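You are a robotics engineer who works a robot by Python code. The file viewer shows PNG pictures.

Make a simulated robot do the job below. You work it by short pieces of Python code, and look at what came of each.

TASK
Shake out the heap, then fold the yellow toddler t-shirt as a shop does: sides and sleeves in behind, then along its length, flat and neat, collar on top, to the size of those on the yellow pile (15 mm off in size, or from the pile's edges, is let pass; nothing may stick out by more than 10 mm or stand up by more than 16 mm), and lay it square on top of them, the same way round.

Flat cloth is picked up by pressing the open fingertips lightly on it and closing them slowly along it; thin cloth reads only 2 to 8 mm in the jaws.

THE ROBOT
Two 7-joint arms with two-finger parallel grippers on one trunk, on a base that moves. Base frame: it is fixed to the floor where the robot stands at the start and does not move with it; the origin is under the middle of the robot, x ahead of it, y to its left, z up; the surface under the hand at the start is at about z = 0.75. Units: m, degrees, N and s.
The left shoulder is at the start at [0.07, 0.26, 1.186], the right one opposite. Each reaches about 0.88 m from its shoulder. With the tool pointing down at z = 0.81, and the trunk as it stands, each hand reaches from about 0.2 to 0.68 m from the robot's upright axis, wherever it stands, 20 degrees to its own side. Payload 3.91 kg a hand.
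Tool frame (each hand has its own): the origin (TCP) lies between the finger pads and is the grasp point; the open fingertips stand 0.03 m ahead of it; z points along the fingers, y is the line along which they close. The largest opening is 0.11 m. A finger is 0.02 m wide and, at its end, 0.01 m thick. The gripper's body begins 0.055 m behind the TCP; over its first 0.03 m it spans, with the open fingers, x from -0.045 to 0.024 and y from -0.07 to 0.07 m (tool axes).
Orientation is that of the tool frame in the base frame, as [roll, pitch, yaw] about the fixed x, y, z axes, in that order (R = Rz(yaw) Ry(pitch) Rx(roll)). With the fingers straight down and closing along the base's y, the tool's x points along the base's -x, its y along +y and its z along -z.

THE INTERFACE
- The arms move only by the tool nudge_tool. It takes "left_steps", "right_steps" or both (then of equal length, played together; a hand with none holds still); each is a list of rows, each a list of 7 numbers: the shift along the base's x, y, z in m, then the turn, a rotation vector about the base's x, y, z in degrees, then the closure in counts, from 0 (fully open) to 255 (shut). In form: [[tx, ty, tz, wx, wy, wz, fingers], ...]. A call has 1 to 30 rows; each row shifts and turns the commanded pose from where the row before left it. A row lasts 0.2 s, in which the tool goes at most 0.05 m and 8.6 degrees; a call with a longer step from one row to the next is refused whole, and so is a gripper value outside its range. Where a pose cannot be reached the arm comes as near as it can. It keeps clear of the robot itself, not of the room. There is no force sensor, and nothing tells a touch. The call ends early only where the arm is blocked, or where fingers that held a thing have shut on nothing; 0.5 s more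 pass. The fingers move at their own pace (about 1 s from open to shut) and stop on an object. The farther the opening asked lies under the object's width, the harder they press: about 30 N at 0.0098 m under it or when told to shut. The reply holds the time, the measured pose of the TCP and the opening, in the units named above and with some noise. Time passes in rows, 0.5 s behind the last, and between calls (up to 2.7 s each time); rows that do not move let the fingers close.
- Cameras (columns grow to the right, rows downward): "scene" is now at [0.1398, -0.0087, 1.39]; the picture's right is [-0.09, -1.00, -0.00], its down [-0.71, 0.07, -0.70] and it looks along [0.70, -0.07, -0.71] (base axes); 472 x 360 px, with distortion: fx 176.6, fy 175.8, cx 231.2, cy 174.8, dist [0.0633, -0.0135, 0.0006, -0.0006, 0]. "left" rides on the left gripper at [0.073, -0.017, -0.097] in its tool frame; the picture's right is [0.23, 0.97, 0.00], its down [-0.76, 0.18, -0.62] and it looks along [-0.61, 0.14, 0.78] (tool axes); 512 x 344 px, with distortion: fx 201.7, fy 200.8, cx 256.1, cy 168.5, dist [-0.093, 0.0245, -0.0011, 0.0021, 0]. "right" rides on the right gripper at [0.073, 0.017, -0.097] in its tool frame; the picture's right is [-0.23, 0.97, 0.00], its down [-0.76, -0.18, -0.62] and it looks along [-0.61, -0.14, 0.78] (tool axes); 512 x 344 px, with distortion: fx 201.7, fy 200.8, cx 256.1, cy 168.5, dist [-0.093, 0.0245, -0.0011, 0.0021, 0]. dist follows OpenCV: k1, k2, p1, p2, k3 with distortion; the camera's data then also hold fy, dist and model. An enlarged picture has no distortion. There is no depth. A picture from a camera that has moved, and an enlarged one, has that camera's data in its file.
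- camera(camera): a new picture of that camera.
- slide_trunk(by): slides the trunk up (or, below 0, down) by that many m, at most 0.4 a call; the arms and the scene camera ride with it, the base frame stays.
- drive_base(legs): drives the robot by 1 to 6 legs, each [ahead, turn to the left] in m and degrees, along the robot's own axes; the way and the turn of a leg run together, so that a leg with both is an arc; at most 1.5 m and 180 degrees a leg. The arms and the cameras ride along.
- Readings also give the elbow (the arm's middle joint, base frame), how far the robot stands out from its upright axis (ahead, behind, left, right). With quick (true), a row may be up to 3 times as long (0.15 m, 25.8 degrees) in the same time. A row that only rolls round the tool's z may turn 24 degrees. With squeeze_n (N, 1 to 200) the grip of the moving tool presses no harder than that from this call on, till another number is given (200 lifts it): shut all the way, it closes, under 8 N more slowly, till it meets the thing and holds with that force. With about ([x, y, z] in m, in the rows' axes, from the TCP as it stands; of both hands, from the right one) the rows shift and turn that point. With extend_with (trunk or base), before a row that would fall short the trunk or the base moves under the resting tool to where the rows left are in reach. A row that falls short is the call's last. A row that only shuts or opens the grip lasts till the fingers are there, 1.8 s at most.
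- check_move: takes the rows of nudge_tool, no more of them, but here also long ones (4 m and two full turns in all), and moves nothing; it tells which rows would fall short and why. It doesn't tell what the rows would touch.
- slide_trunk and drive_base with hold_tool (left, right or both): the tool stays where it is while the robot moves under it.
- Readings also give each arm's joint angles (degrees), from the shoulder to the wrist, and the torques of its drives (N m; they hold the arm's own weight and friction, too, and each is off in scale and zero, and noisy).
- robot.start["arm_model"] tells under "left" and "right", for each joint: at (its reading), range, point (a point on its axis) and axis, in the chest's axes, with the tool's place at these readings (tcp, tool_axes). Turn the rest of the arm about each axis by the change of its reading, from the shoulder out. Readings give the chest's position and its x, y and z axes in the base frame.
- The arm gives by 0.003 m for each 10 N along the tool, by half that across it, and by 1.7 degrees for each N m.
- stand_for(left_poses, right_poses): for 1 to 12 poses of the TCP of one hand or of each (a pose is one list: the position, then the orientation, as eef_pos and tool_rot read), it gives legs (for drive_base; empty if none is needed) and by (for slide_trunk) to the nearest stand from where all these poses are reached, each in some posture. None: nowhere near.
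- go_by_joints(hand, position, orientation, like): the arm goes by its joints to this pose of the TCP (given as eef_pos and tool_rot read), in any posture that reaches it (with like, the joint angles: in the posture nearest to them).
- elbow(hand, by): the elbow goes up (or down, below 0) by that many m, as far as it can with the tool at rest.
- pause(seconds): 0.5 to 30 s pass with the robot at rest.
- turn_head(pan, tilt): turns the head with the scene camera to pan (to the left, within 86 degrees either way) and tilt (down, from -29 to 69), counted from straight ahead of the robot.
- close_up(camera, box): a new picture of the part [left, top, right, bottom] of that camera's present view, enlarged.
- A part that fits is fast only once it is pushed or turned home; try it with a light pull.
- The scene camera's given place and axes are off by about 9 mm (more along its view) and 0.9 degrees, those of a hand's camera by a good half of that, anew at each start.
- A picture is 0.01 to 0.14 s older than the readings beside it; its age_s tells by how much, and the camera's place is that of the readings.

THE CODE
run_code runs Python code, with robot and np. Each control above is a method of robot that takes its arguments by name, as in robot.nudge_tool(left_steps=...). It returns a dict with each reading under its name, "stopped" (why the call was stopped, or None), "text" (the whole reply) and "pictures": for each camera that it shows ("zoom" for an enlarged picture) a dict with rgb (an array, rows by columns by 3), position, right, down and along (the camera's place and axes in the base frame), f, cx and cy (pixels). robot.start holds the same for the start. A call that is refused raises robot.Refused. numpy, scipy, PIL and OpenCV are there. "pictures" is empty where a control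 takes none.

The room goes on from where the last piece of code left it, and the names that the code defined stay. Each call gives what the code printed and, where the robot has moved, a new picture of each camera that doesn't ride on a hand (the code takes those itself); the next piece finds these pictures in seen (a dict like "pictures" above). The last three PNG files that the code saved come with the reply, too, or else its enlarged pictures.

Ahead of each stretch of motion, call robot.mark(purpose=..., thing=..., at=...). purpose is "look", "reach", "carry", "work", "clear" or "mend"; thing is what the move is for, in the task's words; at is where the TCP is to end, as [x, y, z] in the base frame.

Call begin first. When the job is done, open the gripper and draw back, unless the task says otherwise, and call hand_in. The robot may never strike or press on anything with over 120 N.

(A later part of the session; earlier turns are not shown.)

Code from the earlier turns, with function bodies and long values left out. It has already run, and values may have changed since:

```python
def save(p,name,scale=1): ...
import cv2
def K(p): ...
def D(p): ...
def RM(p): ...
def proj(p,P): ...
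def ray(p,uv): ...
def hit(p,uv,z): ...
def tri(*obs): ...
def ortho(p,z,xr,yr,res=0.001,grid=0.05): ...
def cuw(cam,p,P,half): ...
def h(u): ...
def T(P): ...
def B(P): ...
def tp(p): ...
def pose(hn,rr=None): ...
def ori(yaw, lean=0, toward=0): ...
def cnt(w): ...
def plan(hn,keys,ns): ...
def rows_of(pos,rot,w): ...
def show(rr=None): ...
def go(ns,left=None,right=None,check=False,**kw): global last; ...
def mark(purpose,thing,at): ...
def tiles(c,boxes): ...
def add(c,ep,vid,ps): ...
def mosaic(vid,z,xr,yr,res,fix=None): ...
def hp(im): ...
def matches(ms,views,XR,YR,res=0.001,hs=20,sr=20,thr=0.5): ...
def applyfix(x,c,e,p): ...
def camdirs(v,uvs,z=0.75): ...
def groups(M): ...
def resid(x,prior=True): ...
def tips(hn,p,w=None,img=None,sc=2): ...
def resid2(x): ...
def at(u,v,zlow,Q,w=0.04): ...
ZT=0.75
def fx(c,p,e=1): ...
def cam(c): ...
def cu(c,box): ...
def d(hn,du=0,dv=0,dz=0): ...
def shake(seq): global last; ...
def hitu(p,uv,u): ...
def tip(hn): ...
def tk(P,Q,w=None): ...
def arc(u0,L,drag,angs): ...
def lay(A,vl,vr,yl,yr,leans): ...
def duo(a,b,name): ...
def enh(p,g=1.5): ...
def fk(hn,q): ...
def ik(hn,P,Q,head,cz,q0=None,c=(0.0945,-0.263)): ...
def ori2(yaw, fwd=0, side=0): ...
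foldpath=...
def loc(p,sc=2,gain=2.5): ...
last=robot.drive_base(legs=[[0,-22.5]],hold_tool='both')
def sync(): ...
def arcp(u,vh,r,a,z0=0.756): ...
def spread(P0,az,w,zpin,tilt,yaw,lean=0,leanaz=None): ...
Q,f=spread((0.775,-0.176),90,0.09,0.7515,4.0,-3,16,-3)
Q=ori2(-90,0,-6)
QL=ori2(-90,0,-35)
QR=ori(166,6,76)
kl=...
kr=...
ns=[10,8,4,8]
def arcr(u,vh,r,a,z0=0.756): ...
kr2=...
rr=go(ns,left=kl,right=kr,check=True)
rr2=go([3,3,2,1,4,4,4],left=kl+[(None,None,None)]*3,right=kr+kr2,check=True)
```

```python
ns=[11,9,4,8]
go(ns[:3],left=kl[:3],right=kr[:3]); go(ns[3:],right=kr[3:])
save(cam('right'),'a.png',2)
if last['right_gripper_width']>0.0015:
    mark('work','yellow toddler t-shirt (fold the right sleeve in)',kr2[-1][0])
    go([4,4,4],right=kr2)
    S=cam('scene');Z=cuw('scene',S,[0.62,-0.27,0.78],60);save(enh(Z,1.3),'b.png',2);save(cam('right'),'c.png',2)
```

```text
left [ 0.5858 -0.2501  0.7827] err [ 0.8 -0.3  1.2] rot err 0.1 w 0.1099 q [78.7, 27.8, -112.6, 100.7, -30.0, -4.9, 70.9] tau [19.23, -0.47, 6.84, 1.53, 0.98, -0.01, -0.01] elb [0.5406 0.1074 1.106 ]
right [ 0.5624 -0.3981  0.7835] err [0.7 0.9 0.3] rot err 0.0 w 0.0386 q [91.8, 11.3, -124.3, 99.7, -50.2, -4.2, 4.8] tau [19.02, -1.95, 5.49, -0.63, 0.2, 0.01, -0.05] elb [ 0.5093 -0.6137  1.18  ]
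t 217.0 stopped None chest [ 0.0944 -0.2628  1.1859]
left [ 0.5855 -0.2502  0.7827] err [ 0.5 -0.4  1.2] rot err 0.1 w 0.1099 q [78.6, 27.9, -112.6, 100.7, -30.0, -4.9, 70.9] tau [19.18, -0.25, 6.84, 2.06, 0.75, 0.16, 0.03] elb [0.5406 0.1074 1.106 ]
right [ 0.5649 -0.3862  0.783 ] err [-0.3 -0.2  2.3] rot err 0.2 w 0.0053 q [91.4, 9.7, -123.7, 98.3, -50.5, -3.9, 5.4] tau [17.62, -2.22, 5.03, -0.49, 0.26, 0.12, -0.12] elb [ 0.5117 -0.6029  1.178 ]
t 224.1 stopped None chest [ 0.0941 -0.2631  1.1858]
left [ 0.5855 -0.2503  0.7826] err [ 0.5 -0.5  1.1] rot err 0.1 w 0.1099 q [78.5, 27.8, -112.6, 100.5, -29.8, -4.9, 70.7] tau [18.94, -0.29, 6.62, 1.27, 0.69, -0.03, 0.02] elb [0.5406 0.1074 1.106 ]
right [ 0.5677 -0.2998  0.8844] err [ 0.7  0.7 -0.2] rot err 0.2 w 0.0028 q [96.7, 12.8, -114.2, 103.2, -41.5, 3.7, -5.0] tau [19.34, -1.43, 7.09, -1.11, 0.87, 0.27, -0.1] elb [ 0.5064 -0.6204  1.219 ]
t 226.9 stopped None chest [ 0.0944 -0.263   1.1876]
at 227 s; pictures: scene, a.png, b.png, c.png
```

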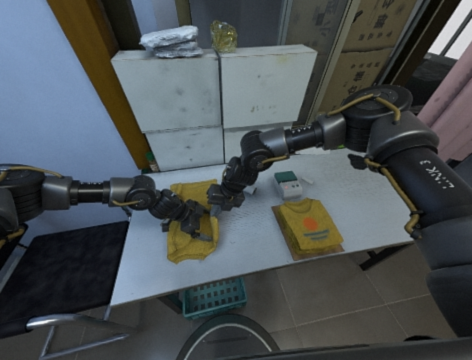

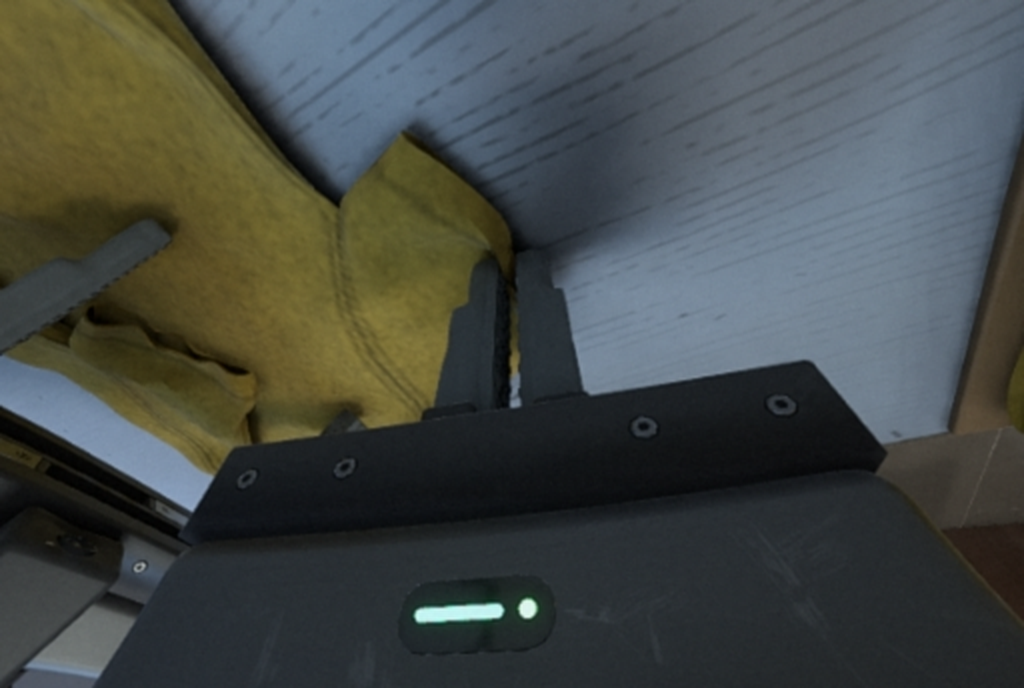

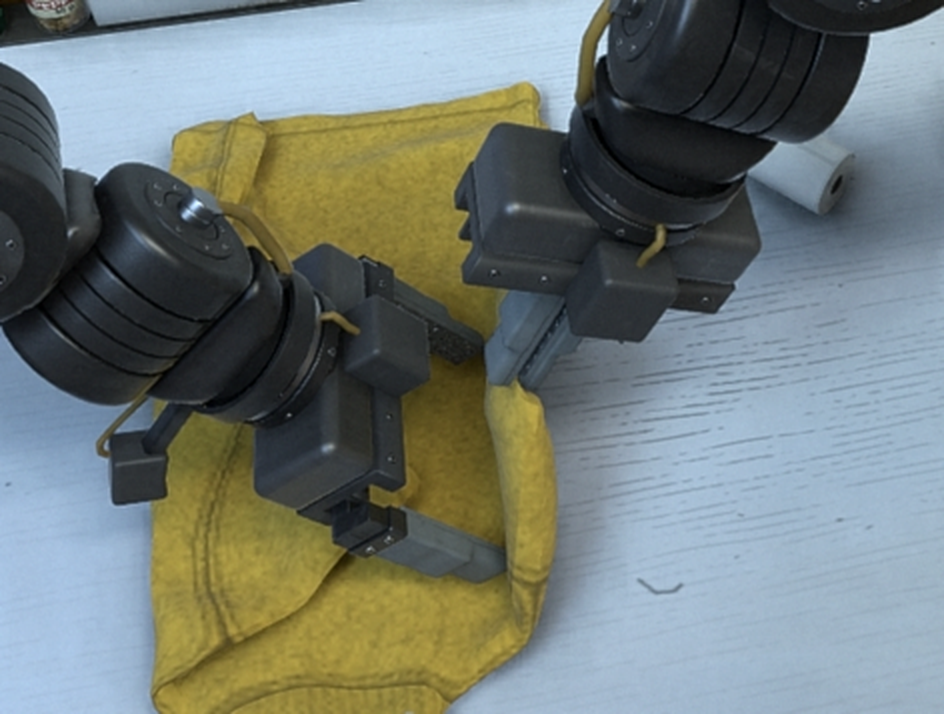

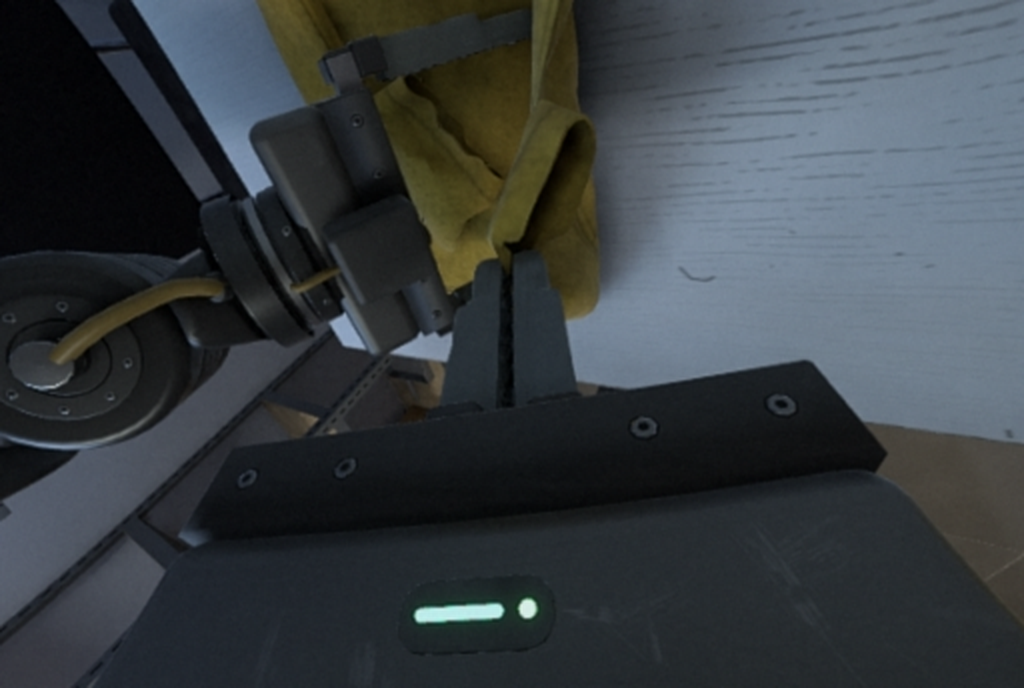

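```python
kl=[(d('left',0,0.01,0.022),None,None),(d('left',0.01,0.085,0.075),ori2(-90,0,-32),None),tk([0.63,-0.11,0.86],ori2(-90,3,-28)),tk([0.68,-0.08,0.86],ori2(-90,6,-25)),tk([0.70,-0.08,0.86],ori2(-90,6,-25))]
ns=[2,3,5,4,4]
for y,f,s_ in[(190,-12,-22),(190,-12,-15),(190,-8,-8)]:
    kr=[(None,None,None),tk(arcr(0.567,-0.275,0.105,92),ori2(182,f*0.25,20)),tk(arcr(0.567,-0.275,0.102,122),ori2(186,f*0.7,20+(s_-20)*0.35)),tk(arcr(0.567,-0.275,0.097,152),ori2(y,f,20+(s_-20)*0.7)),tk([0.566,-0.186,0.776],ori2(y,f,s_))]
    rr=go(ns,left=kl,right=kr,check=True)
    if 'every row' in rr['text']: break
if 'every row' in rr['text']:
    go(ns,left=kl,right=kr)
    S=cam('scene');Z=cuw('scene',S,[0.63,-0.2,0.76],80); save(ortho(Z,0.757,(0.42,0.88),(-0.44,0.02),0.0006,0.02),'b.png');save(cam('left'),'a.png',2);save(cam('right'),'c.png',2)
```

```text
left max step 0.035 1.2
right max step 0.015 3.8
right hand would fall short: row 13, 14, 15, 16, 17, 18 (row 13: joint 2, 5 at its end (1 is at the shoulder); short by 0.014 m and 4.0 degrees; no clear posture reaches the last pose from here; with extend_with the robot looks for a place from which the rows are in reach)
left max step 0.035 1.2
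right max step 0.015 3.2
right hand would fall short: row 13, 14, 15, 16, 17, 18 (row 13: joint 2 at its end (1 is at the shoulder); short by 0.005 m and 1.0 degrees; no clear posture reaches the last pose from here; with extend_with the robot looks for a place from which the rows are in reach)
left max step 0.035 1.2
right max step 0.015 2.7
right hand would fall short: row 15, 16, 17, 18 (row 15: joint 2, 5 at its end (1 is at the shoulder); short by 0.005 m and 1.0 degrees; no clear posture reaches the last pose from here; with extend_with the robot looks for a place from which the rows are in reach)
at 227 s; pictures: scene
```

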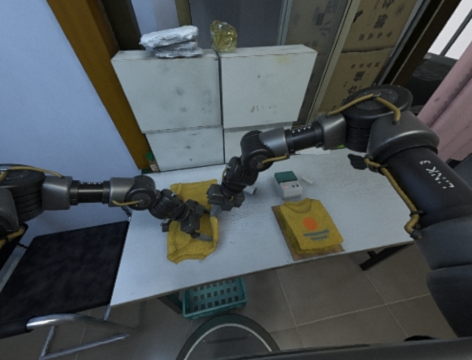

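```python
for y,f,s_ in[(190,-8,-3),(190,-8,2),(190,-5,6),(190,0,10)]:
    kr=[(None,None,None),tk(arcr(0.567,-0.275,0.105,92),ori2(182,f*0.25,22)),tk(arcr(0.567,-0.275,0.102,122),ori2(186,f*0.7,20+(s_-20)*0.35)),tk(arcr(0.567,-0.275,0.097,152),ori2(y,f,20+(s_-20)*0.7)),tk([0.566,-0.186,0.776],ori2(y,f,s_))]
    rr=go(ns,left=kl,right=kr,check=True)
    if 'every row' in rr['text']: break
print(y,f,s_)
if 'every row' in rr['text']:
    go(ns,left=kl,right=kr)
    S=cam('scene');Z=cuw('scene',S,[0.63,-0.2,0.76],80); save(ortho(Z,0.757,(0.42,0.88),(-0.44,0.02),0.0006,0.02),'b.png');save(cam('left'),'a.png',2);save(cam('right'),'c.png',2)
```

```text
left max step 0.035 1.2
right max step 0.015 2.3
right hand would fall short: row 17 (row 17: joint 2, 5 at its end (1 is at the shoulder); short by 0.006 m and 2.0 degrees; no clear posture reaches the last pose from here; it does with the base 0.1 m ahead and 0.0 to the left and the trunk moved by -0.15; with extend_with the robot looks for a place from which the rows are in reach)
left max step 0.035 1.2
right max step 0.015 2.0
every row is in reach
190 -8 2
left [ 0.6979 -0.0693  0.8826] err [0.5 0.2 0.1] rot err 0.2 w 0.1099 q [96.4, 42.7, -115.1, 94.1, -44.2, 11.3, 61.1] tau [21.71, -0.59, 7.73, 0.05, 0.9, 0.12, 0.11] elb [0.5069 0.1955 1.206 ]
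right [ 0.5706 -0.1867  0.8004] err [ 1.1  0.2 -0.3] rot err 0.2 w 0.0025 q [87.7, -23.5, -119.9, 58.0, -63.3, 21.3, -20.4] tau [18.38, -2.41, 4.77, -2.61, -0.21, 0.33, -0.12] elb [ 0.4898 -0.3862  1.157 ]
t 231.2 stopped None chest [ 0.0948 -0.2629  1.186 ]
at 231 s; pictures: scene, b.png, a.png, c.png
```

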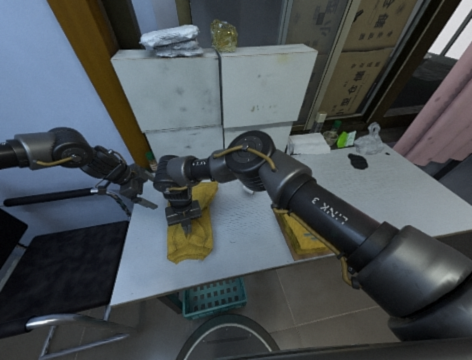

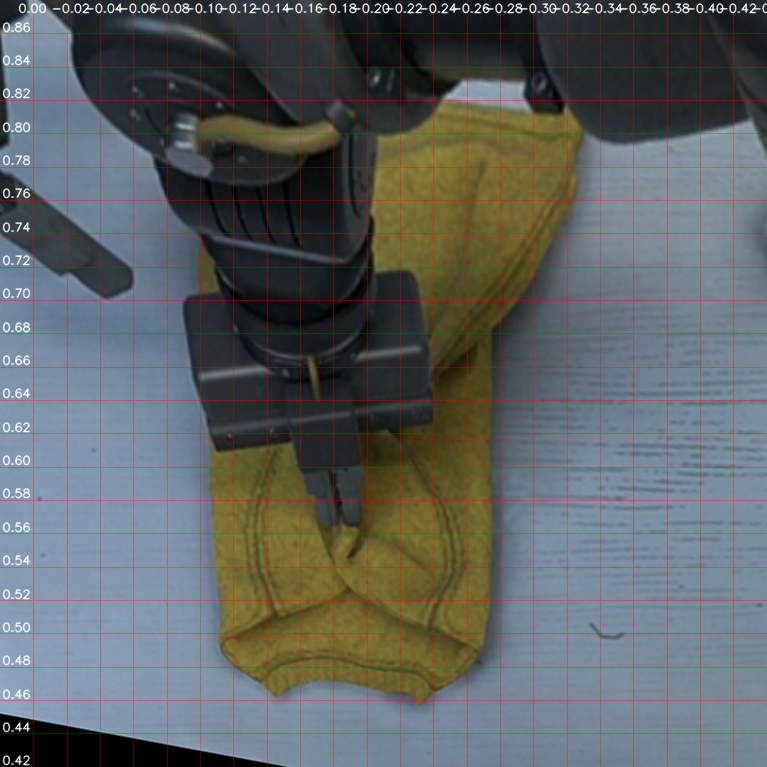

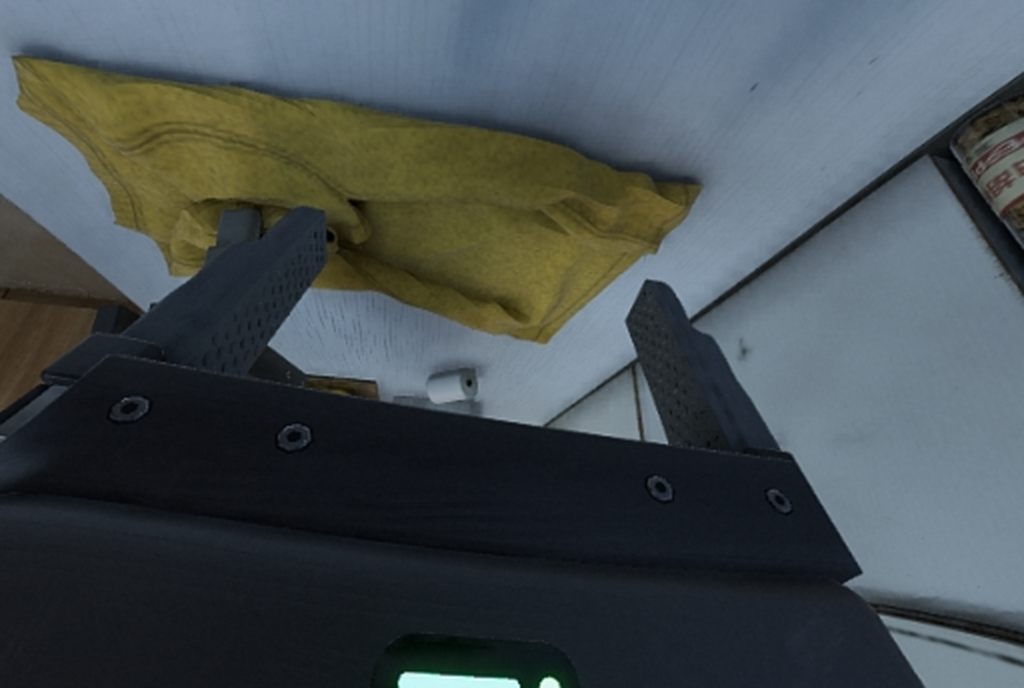

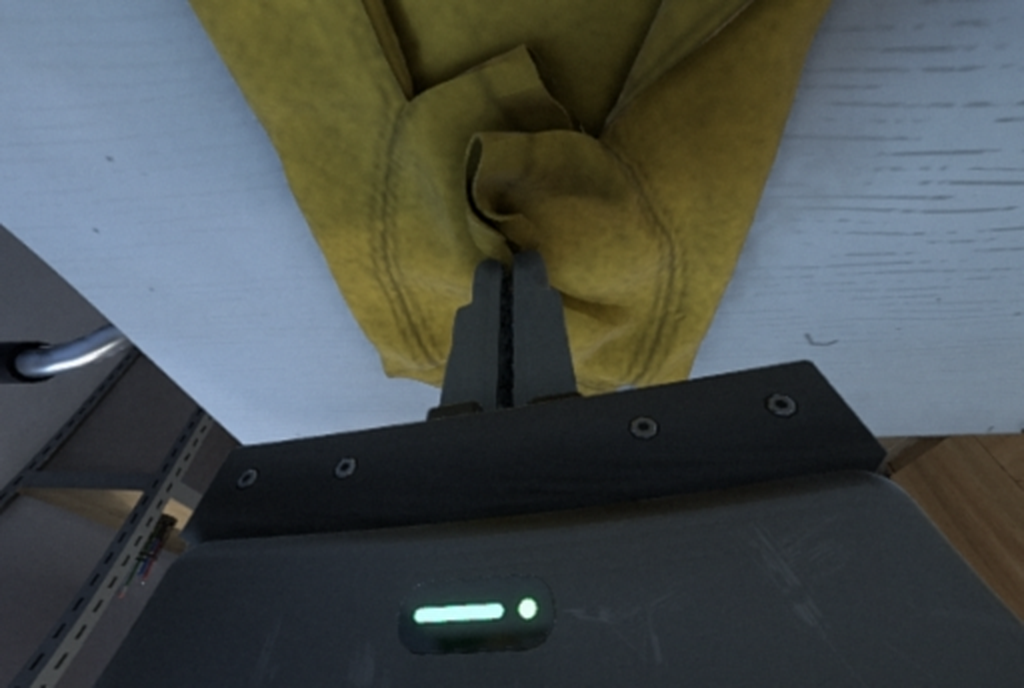

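```python
Q=ori2(190,-8,3)
kr=[tk([0.566,-0.184,0.771],Q),tk([0.566,-0.181,0.773],Q,0.024),tk([0.567,-0.183,0.81],ori2(188,-5,6),0.028),tk([0.66,-0.27,0.86],ori2(184,8,6),0.034),tk([0.78,-0.325,0.85],ori2(180,22,3),0.036)]
ns=[2,3,3,5,6]
rr=go(ns,right=kr,check=True)
if 'every row' in rr['text']:
    mark('reach','yellow toddler t-shirt (right side seam at the hem)',kr[-1][0])
    go(ns,right=kr)
    S=cam('scene');Z=cuw('scene',S,[0.63,-0.2,0.76],80); save(ortho(Z,0.757,(0.42,0.88),(-0.44,0.02),0.0006,0.02),'b.png');R=cam('right');save(R,'c.png',2);save(enh(Z,1.3),'a.png',2)
```

```text
right max step 0.031 2.8
every row is in reach
left [ 0.6978 -0.0695  0.8824] err [ 0.4  0.  -0.1] rot err 0.2 w 0.1099 q [96.5, 42.6, -115.6, 94.1, -43.8, 11.3, 61.2] tau [21.57, -0.95, 8.17, 0.11, 0.93, 0.17, 0.13] elb [0.5069 0.1955 1.207 ]
right [ 0.7712 -0.3256  0.8731] err [ 0.6  0.6 -0. ] rot err 0.3 w 0.0357 q [95.0, -6.5, -121.2, 58.8, -52.3, 1.4, -24.1] tau [22.82, -0.6, 4.86, -3.68, 0.5, -0.34, -0.06] elb [ 0.5167 -0.4957  1.203 ]
t 235.6 stopped None chest [ 0.0948 -0.2631  1.1866]
at 236 s; pictures: scene, b.png, c.png, a.png
```

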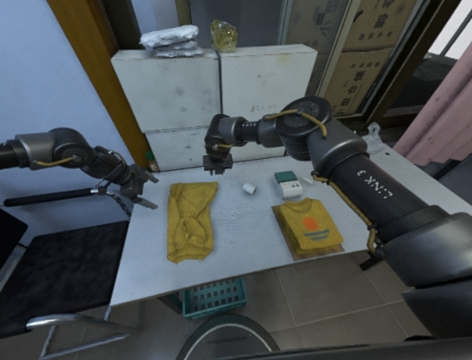

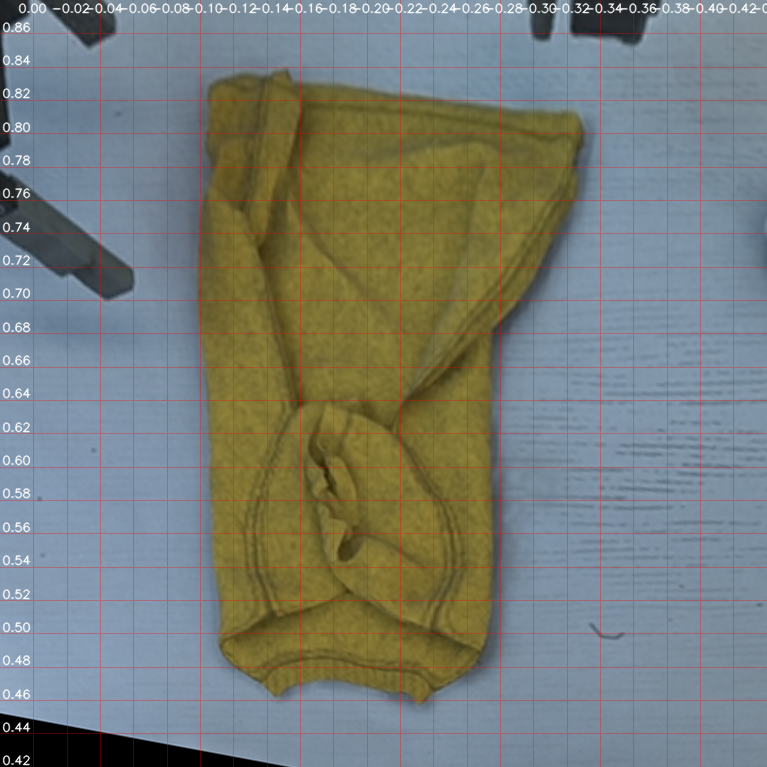

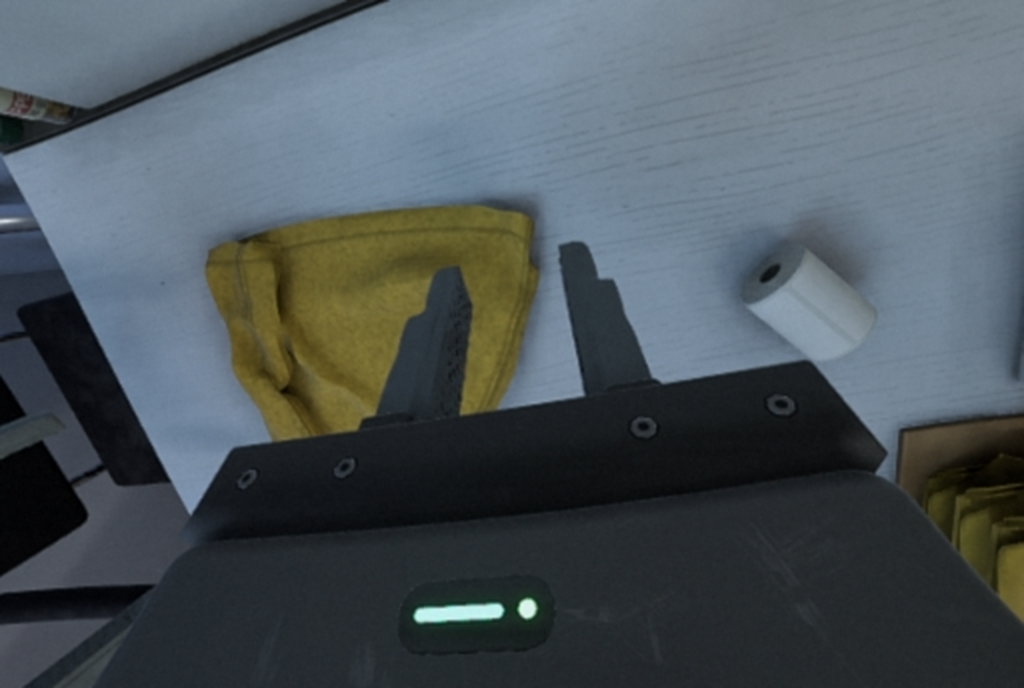

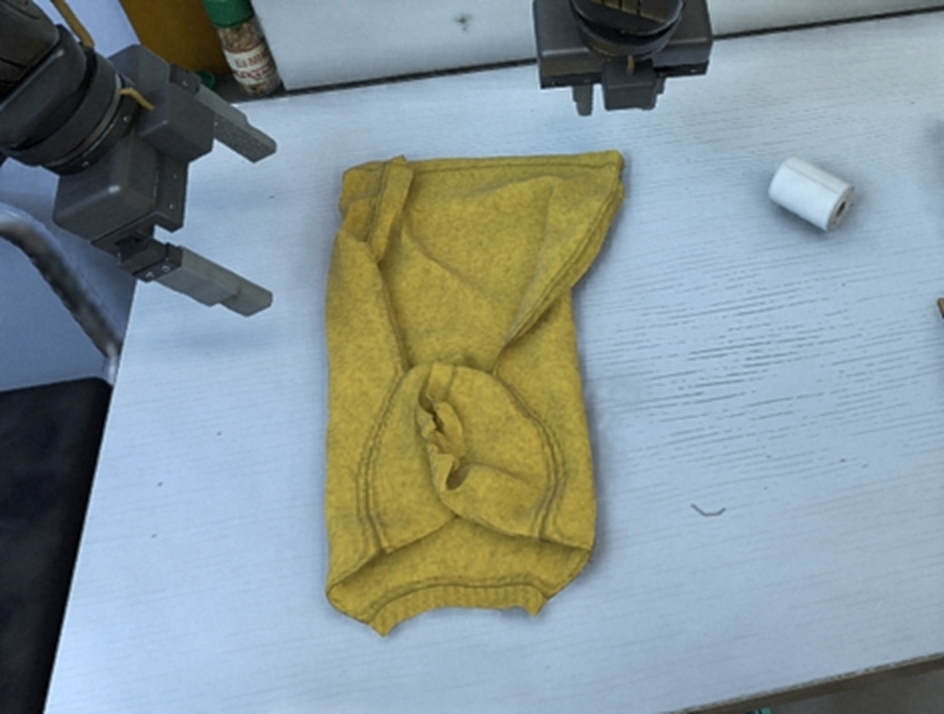

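```python
QL,f=spread((0.578,-0.252),84,0.10,0.7535,4.0,-10,6,170)
print(QL.apply([0,0,1]),QL.apply([0,1,0]))
QR=ori2(180,20,4)
kl=[tk([0.62,-0.17,0.85],ori2(-48,0,-8),0.05),(f(0.004,0.80),QL,0.004),(f(0.004,0.7535),None,None),(f(0.10,0.7535),None,0.10)]
kr=[(None,None,None),(at(0.796,-0.329,0.79,QR,0.036),QR,0.036),(at(0.796,-0.329,ZT+0.0005,QR,0.036),None,None),(at(0.796,-0.315,ZT,QR,0.0),None,0.0)]
ns=[7,6,4,10]
PR=foldpath(0.794,0.809,-0.276,0.038,0.036,[50,90,130,160,180],sgn=-1,zend=0.764)
kr2=[tk(p,ori2(180,f_,s_)) for p,f_,s_ in zip(PR,[22,24,26,27,27],[6,4,2,0,0])]
rr=go(ns,left=kl,right=kr,check=True)
rr2=go([3,3,2,3,3,3,3,3,3],left=kl+[(None,None,None)]*5,right=kr+kr2,check=True)
print(np.array(PR))
```

```text
[-0.0957  0.0871 -0.9916] [0.1734 0.9824 0.0696]
left max step 0.022 7.9
right max step 0.012 0.5
every row is in reach
left max step 0.049 16.6
right max step 0.023 1.0
every row is in reach
[[ 0.7982 -0.3001  0.7869]
 [ 0.8015 -0.276   0.797 ]
 [ 0.8048 -0.2525  0.7898]
 [ 0.8073 -0.242   0.7755]
 [ 0.809  -0.24    0.764 ]]
at 236 s; pictures: scene
```

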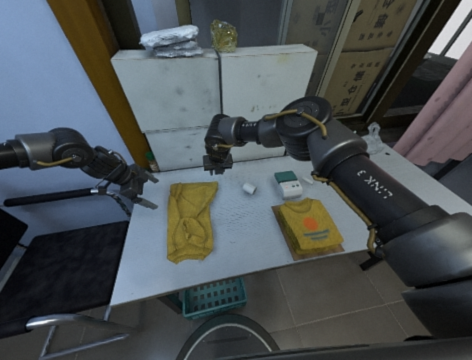

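```python
QL,f=spread((0.574,-0.252),86,0.09,0.7535,6.0,-8,6,172)
kl=[tk([0.62,-0.17,0.85],ori2(-48,0,-8),0.05),(f(0.004,0.80),QL,0.004),(f(0.004,0.7535),None,None),(f(0.092,0.7535),None,0.092)]
mark('work','yellow toddler t-shirt (fold the right side in)',kr2[-1][0])
go(ns,left=kl,right=kr)
save(cam('right'),'a.png',2)
if last['right_gripper_width']>0.0015:
    go([4,3,3,3,3],right=kr2)
    S=cam('scene');Z=cuw('scene',S,[0.63,-0.2,0.76],80); save(ortho(Z,0.757,(0.42,0.88),(-0.44,0.02),0.0006,0.02),'b.png');R=cam('right');save(R,'c.png',2)
```

```text
left [ 0.5843 -0.2055  0.7909] err [ 0.3 -0.2  1. ] rot err 0.3 w 0.0922 q [88.4, 6.6, -117.1, 88.8, -69.5, 4.3, 169.8] tau [22.03, -0.91, 6.18, 0.2, -0.36, 0.2, 0.11] elb [ 0.5678 -0.0314  1.163 ]
right [ 0.7862 -0.3173  0.7833] err [ 0.5 -0.4  1.2] rot err 0.1 w 0.0028 q [81.5, -14.2, -124.6, 34.0, -47.7, 7.6, -35.1] tau [20.71, -3.71, 2.79, -3.4, 0.43, 0.03, -0.07] elb [ 0.5032 -0.4455  1.116 ]
t 241.3 stopped None chest [ 0.0943 -0.2632  1.1868]
left [ 0.5842 -0.2055  0.7906] err [ 0.2 -0.2  0.7] rot err 0.3 w 0.092 q [88.4, 6.5, -117.1, 88.7, -69.5, 4.3, 169.8] tau [21.97, -0.23, 5.75, 0.37, -0.23, 0.07, 0.01] elb [ 0.5678 -0.0314  1.162 ]
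right [ 0.7973 -0.2397  0.7868] err [-0.3  0.3  0.5] rot err 0.4 w 0.0028 q [60.1, -20.7, -45.5, 24.5, -22.9, -57.5, -116.8] tau [19.8, -7.22, 0.93, 6.21, 0.45, 0.25, -0.07] elb [ 0.4632 -0.4039  1.034 ]
t 247.0 stopped None chest [ 0.0944 -0.2631  1.1871]
at 247 s; pictures: scene, a.png, b.png, c.png
```

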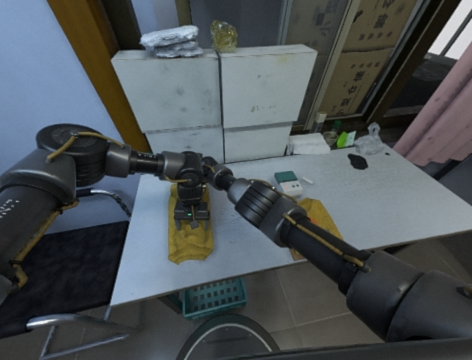

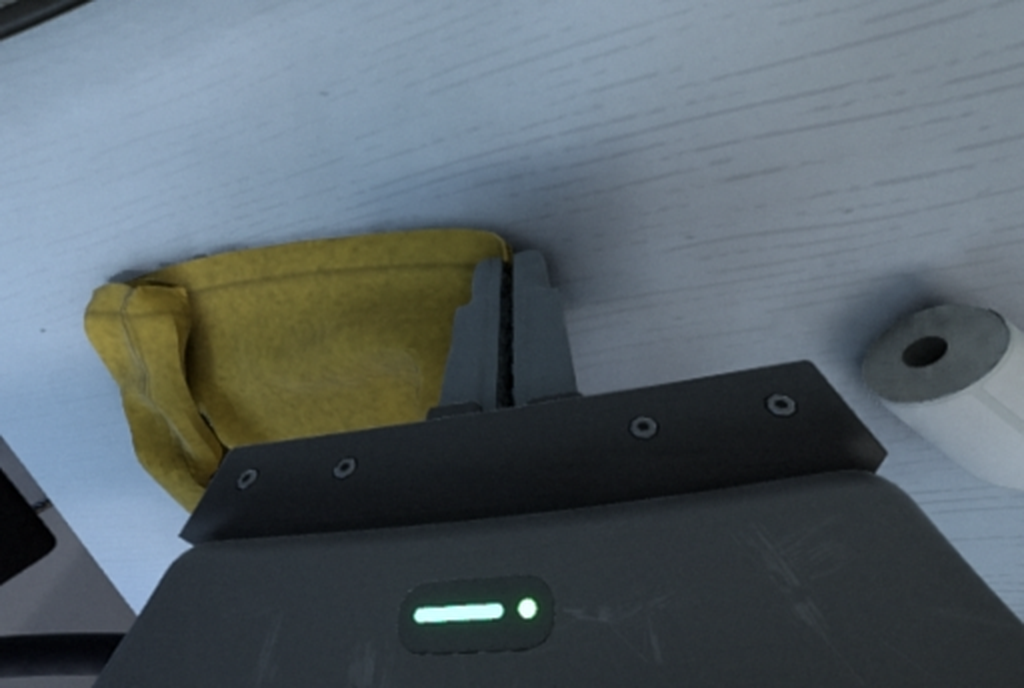

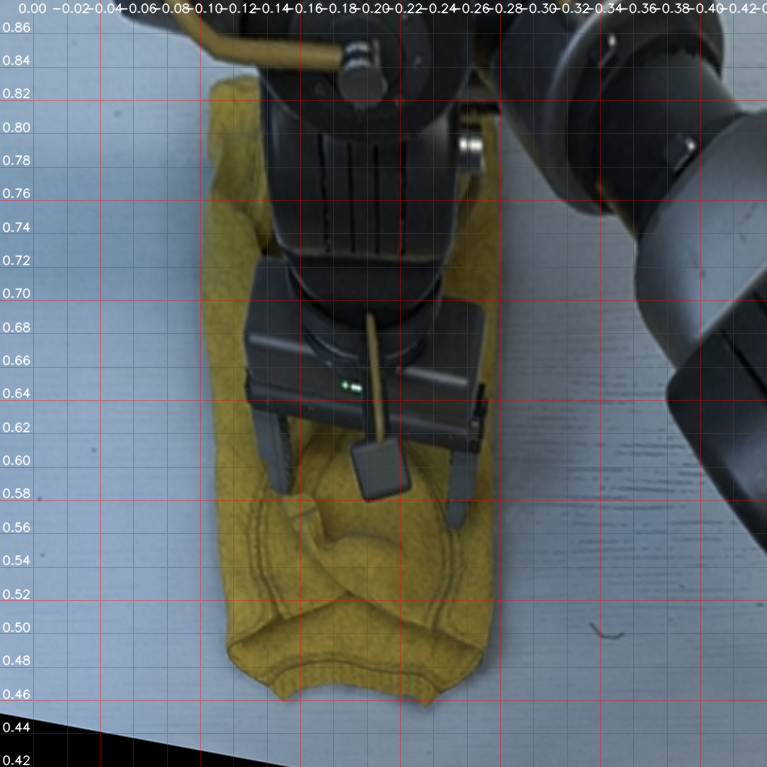

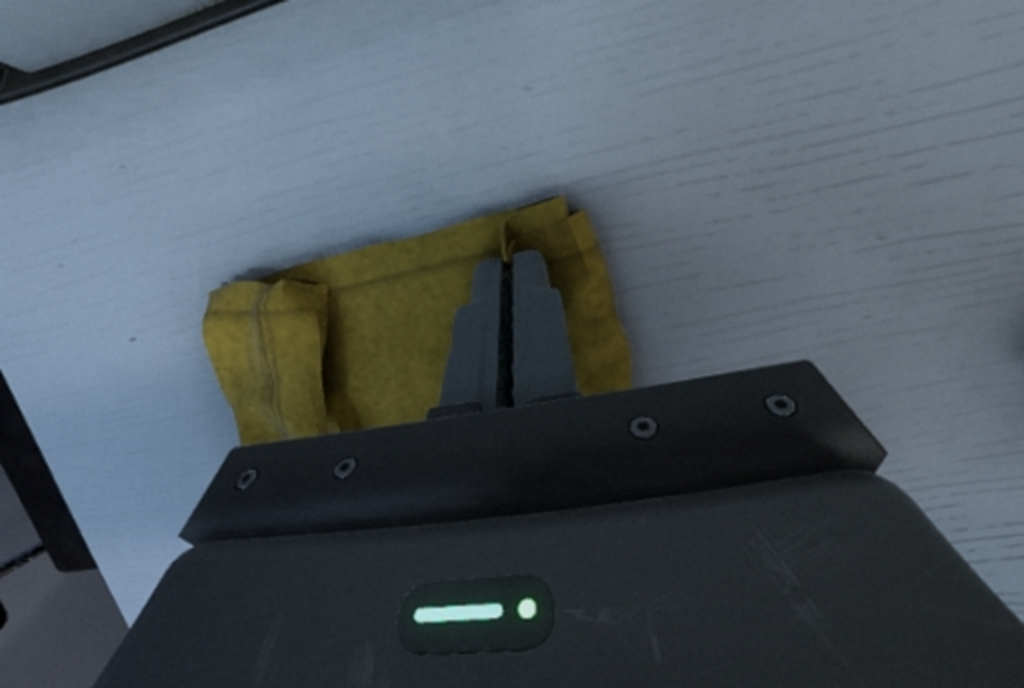

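```python
L=cam('left')
save(np.hstack([ortho(R,0.757,(0.62,0.88),(-0.32,-0.06),0.0005,0.02),ortho(L,0.757,(0.62,0.88),(-0.32,-0.06),0.0005,0.02)]),'a.png')
```

```text
at 247 s; pictures: a.png
```

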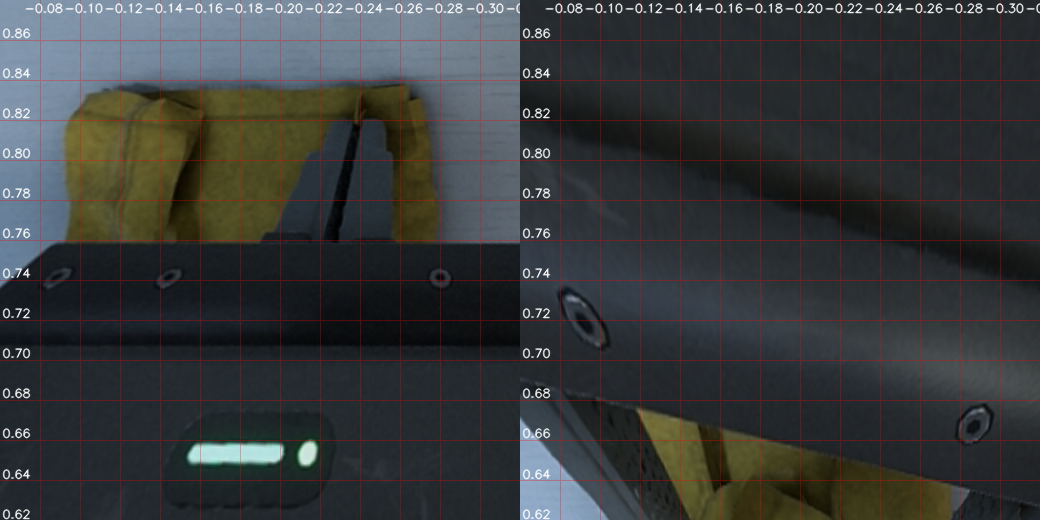

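```python
Q=ori2(180,29,4)
kr=[tk([0.808,-0.230,0.764],Q),tk([0.808,-0.220,0.767],Q,0.022),tk([0.805,-0.200,0.767],ori2(180,31,8)),tk([0.80,-0.205,0.80],ori2(178,30,8)),tk([0.76,-0.31,0.87],ori2(150,15,10),0.06)]
kl=[(None,None,None),(None,None,None),(None,None,None),(d('left',0,0,0.035),None,None),tk([0.66,-0.07,0.87],ori2(-50,0,-10),0.10)]
ns=[3,3,4,3,7]
rr=go(ns,left=kl,right=kr,check=True)
if 'every row' in rr['text']:
    go(ns,left=kl,right=kr)
    S=cam('scene');Z=cuw('scene',S,[0.63,-0.2,0.76],70); save(ortho(Z,0.76,(0.42,0.88),(-0.42,0.02),0.0006,0.02),'b.png');R=cam('right');save(enh(Z,1.3),'a.png',2);L=cam('left');save(L,'c.png',2)
```

```text
left max step 0.033 8.2
right max step 0.024 5.6
right hand would fall short: row 7, 8, 9, 10 (row 7: the arm would meet the other arm; short by 0.005 m and 1.0 degrees; another posture of the arm reaches the last pose; with extend_with the robot looks for a place from which the rows are in reach)
at 247 s; pictures: scene
```

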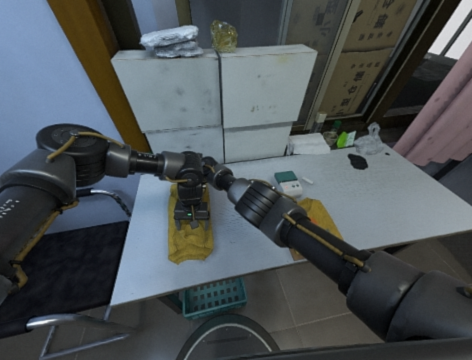

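```python
kl=[(None,None,None),(d('left',0,0,0.035),None,None),tk([0.585,-0.14,0.84],ori2(-25,-3,-3),0.10),tk([0.60,-0.10,0.86],ori2(-38,0,-8)),tk([0.64,-0.06,0.87],ori2(-60,0,-12),0.10)]
ns=[3,3,4,3,7]
rr=go(ns,left=kl,right=kr,check=True)
if 'every row' in rr['text']:
    go(ns,left=kl,right=kr)
    S=cam('scene');Z=cuw('scene',S,[0.63,-0.2,0.76],70); save(ortho(Z,0.76,(0.42,0.88),(-0.42,0.02),0.0006,0.02),'b.png');R=cam('right');save(enh(Z,1.3),'a.png',2);L=cam('left');save(L,'c.png',2)
```

```text
left max step 0.023 5.9
right max step 0.024 5.6
left hand would fall short: row 5, 6 (row 5: the arm would meet the other arm; short by 0.01 m and 0.0 degrees; another posture of the arm reaches the last pose; with extend_with the robot looks for a place from which the rows are in reach)
right hand would fall short: row 6 (row 6: the arm would meet the other arm; short by 0.004 m and 0.0 degrees; another posture of the arm reaches the last pose; with extend_with the robot looks for a place from which the rows are in reach)
at 247 s; pictures: scene
```

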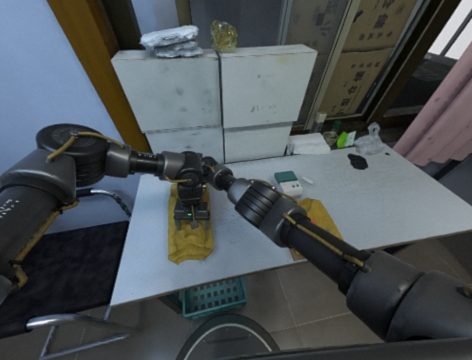

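```python
kl=[(d('left',-0.012,0.004,0.03),ori2(-16,2,0),None),tk([0.575,-0.15,0.83],ori2(-32,4,-6),0.10),tk([0.59,-0.10,0.855],ori2(-48,2,-10)),tk([0.60,-0.08,0.86],ori2(-55,0,-12)),tk([0.62,-0.065,0.865],ori2(-62,0,-12)),tk([0.64,-0.06,0.87],ori2(-70,0,-12),0.10)]
kr=[(None,None,None),tk([0.808,-0.230,0.764],Q),tk([0.808,-0.220,0.767],Q,0.022),tk([0.805,-0.200,0.767],ori2(180,31,8)),tk([0.80,-0.205,0.80],ori2(178,30,8)),tk([0.76,-0.31,0.87],ori2(150,15,10),0.06)]
ns=[3,3,3,4,3,7]
rr=go(ns,left=kl,right=kr,check=True)
if 'every row' in rr['text']:
    go(ns,left=kl,right=kr)
    S=cam('scene');Z=cuw('scene',S,[0.63,-0.2,0.76],70); save(ortho(Z,0.76,(0.42,0.88),(-0.42,0.02),0.0006,0.02),'b.png');R=cam('right');save(enh(Z,1.3),'a.png',2);L=cam('left');save(L,'c.png',2)
```

```text
left max step 0.024 5.8
right max step 0.024 5.6
every row is in reach
left [ 0.6405 -0.0549  0.8951] err [ 0.5 -0.1  0.6] rot err 0.2 w 0.1001 q [103.4, 39.6, -119.6, 103.8, -56.1, 9.6, 89.4] tau [20.82, -2.58, 6.41, -1.03, 0.39, 0.06, -0.03] elb [0.5128 0.1796 1.243 ]
right [ 0.7536 -0.3139  0.8937] err [ 0.   0.2 -0.1] rot err 0.2 w 0.06 q [86.3, -1.6, -91.0, 53.5, -69.6, -7.3, -10.5] tau [22.36, -2.4, 5.62, -0.65, 0.45, 0.08, -0.14] elb [ 0.5182 -0.5231  1.162 ]
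t 254.4 stopped None chest [ 0.0948 -0.2627  1.1865]
at 254 s; pictures: scene, b.png, a.png, c.png
```

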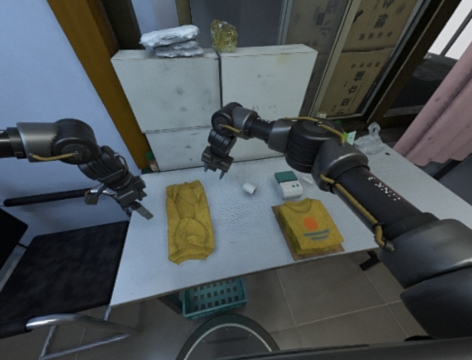

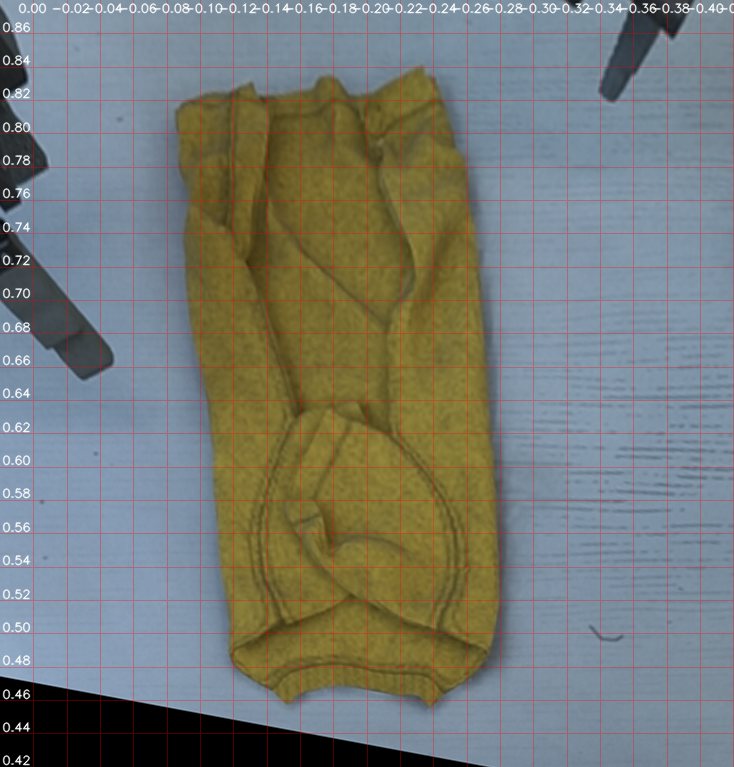

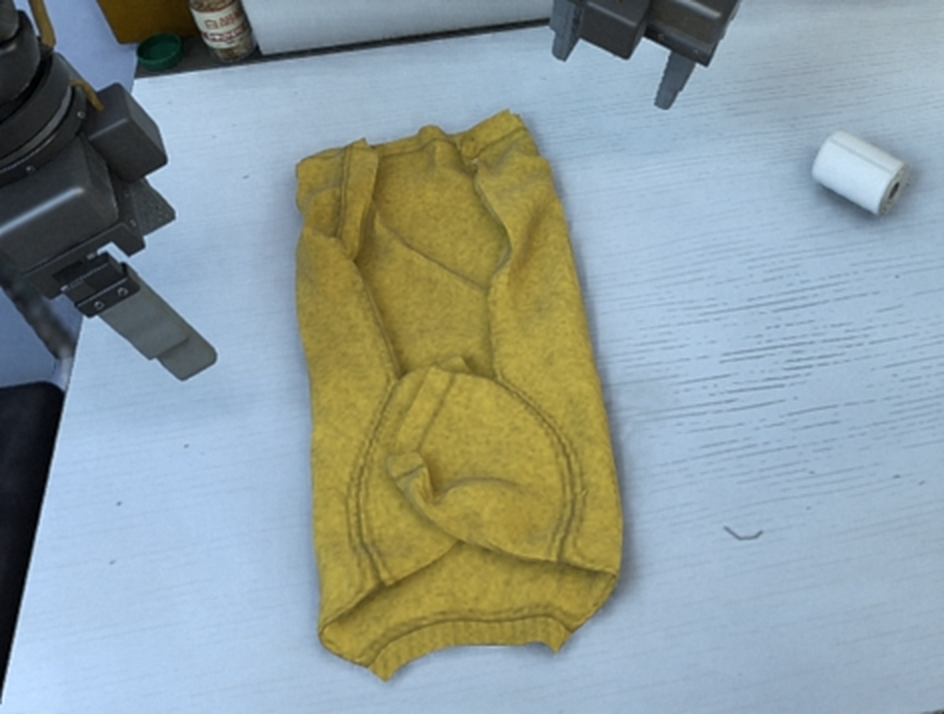

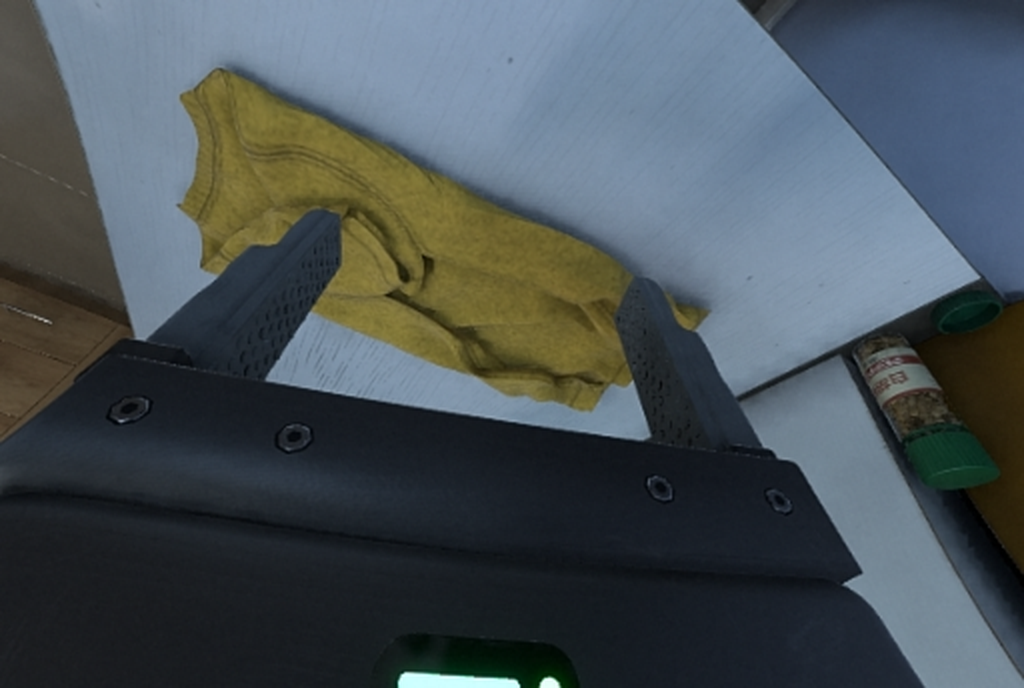

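```python
def grab(c,XR,YR,z,maxbox=None):
    """enlarged tiles of camera c that cover the region"""
    p=cam(c); H,W=p['rgb'].shape[:2]
    X,Y=np.meshgrid(np.linspace(*XR,15),np.linspace(*YR,15)); uv=proj(p,np.c_[X.ravel(),Y.ravel(),np.full(X.size,z)])
    uv=uv[(uv[:,0]>-20)&(uv[:,0]<W+20)&(uv[:,1]>-20)&(uv[:,1]<H+20)]
    out=[p]
    if len(uv)==0: return out
    bw=maxbox or (80 if c=='scene' else 190); bh=bw*H/W
    lo=np.maximum(uv.min(0)-6,0); hi=np.minimum(uv.max(0)+6,[W,H])
    nx=int(np.ceil(max(hi[0]-lo[0]-bw,0)/(bw*0.85)))+1; ny=int(np.ceil(max(hi[1]-lo[1]-bh,0)/(bh*0.85)))+1
    for x in (np.linspace(lo[0],hi[0]-bw,nx) if nx>1 else [np.clip((lo[0]+hi[0]-bw)/2,0,W-bw)]):
        for y in (np.linspace(lo[1],hi[1]-bh,ny) if ny>1 else [np.clip((lo[1]+hi[1]-bh)/2,0,H-bh)]):
            out.append(cu(c,[x,y,x+bw,y+bh]))
    return out
def warp(ps,X,Y,Zz):
    P=np.c_[X.ravel(),Y.ravel(),np.broadcast_to(Zz,X.shape).ravel()]; out=np.zeros(X.shape+(3,),np.float32); wt=np.zeros(X.shape,np.float32)
    for i,p in enumerate(ps):
        if i==0 and len(ps)>1: continue
        uv=proj(p,P).astype(np.float32); H,W=p['rgb'].shape[:2]
        w=np.clip(np.minimum(np.minimum(uv[:,0],W-1-uv[:,0]),np.minimum(uv[:,1],H-1-uv[:,1]))/30,0,1).reshape(X.shape)
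        out+=cv2.remap(p['rgb'],uv[:,0].reshape(X.shape),uv[:,1].reshape(X.shape),cv2.INTER_LINEAR)*w[...,None]; wt+=w
    return out/np.maximum(wt,1e-6)[...,None],wt>0
def yel(im): return (im[...,0]>1.45*im[...,2]+5)&(im[...,1]>1.2*im[...,2])
def sweep(views,XR,YR,zs,res=0.0008,sg=5):
    X,Y=np.meshgrid(np.arange(XR[1],XR[0],-res),np.arange(YR[1],YR[0],-res),indexing='ij'); C=[]
    G=lambda a,s_:cv2.GaussianBlur(a.astype(np.float32),(0,0),s_)
    for z in zs:
        F=[]
        for ps in views:
            im,ok=warp(ps,X,Y,z); m=(ok&yel(im)).astype(np.float32); g=np.log(im[...,:2].sum(2)+5)
            a=(G(g*m,1.0)/(G(m,1.0)+1e-3)-G(g*m,4)/(G(m,4)+1e-3))*m; a=np.clip(a,-0.05,0.05); F.append((a,m))
        num=0;den=0
        for i in range(len(F)):
            for j in range(i):
                m=F[i][1]*F[j][1]; w=G(m,sg)
                num=num+w*G(F[i][0]*F[j][0],sg)/np.sqrt(G(F[i][0]**2*m,sg)*G(F[j][0]**2*m,sg)+1e-12); den=den+w
        C.append(G(num/np.maximum(den,0.8),2))
    C=np.array(C); return X,Y,np.array(zs)[C.argmax(0)],C.max(0)
def hshow(X,Y,Hh,Cf,z0,rng,name,ps,thr=0.3,sc=1.6):
    col=cv2.applyColorMap(np.uint8(np.clip((Hh-z0)/rng,0,1)*255),cv2.COLORMAP_JET)[...,::-1].copy(); col[Cf<thr]=40
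    tex=np.uint8(np.clip(warp(ps,X,Y,z0+0.01)[0]*1.3,0,255)); o=[]
    for im in(tex,col):
        im=cv2.resize(im,None,fx=sc,fy=sc,interpolation=cv2.INTER_NEAREST); res=(X[0,0]-X[1,0])/sc
        for x in np.arange(np.ceil(X.min()/0.02)*0.02,X.max(),0.02): cv2.putText(im,'%.2f-'%x,(0,int((X.max()-x)/res)+4),0,0.4,(255,255,255),1,cv2.LINE_AA)
        for y in np.arange(np.ceil(Y.min()/0.04)*0.04,Y.max(),0.04): cv2.putText(im,'|%.2f'%y,(int((Y.max()-y)/res)-1,12),0,0.4,(255,255,255),1,cv2.LINE_AA)
        o.append(im)
    bar=cv2.applyColorMap(np.uint8(np.linspace(255,0,o[0].shape[0]))[:,None].repeat(40,1),cv2.COLORMAP_JET)[...,::-1].copy()
    for k in np.arange(0,rng+1e-6,0.005): cv2.putText(bar,'%d'%round(k*1000),(5,int((1-k/rng)*(bar.shape[0]-14))+12),0,0.45,(255,255,255),1,cv2.LINE_AA)
    save(np.hstack(o+[bar]),name)
XR=(0.44,0.86);YR=(-0.31,-0.06)
V=[grab(c_,XR,YR,0.765) for c_ in('scene','left','right')]; print([len(v) for v in V])
X,Y,Hh,Cf=sweep(V,XR,YR,np.arange(0.748,0.795,0.001))
hshow(X,Y,Hh,Cf,0.75,0.04,'a.png',V[0])
```

```text
[7, 5, 7]
at 254 s; pictures: a.png
```

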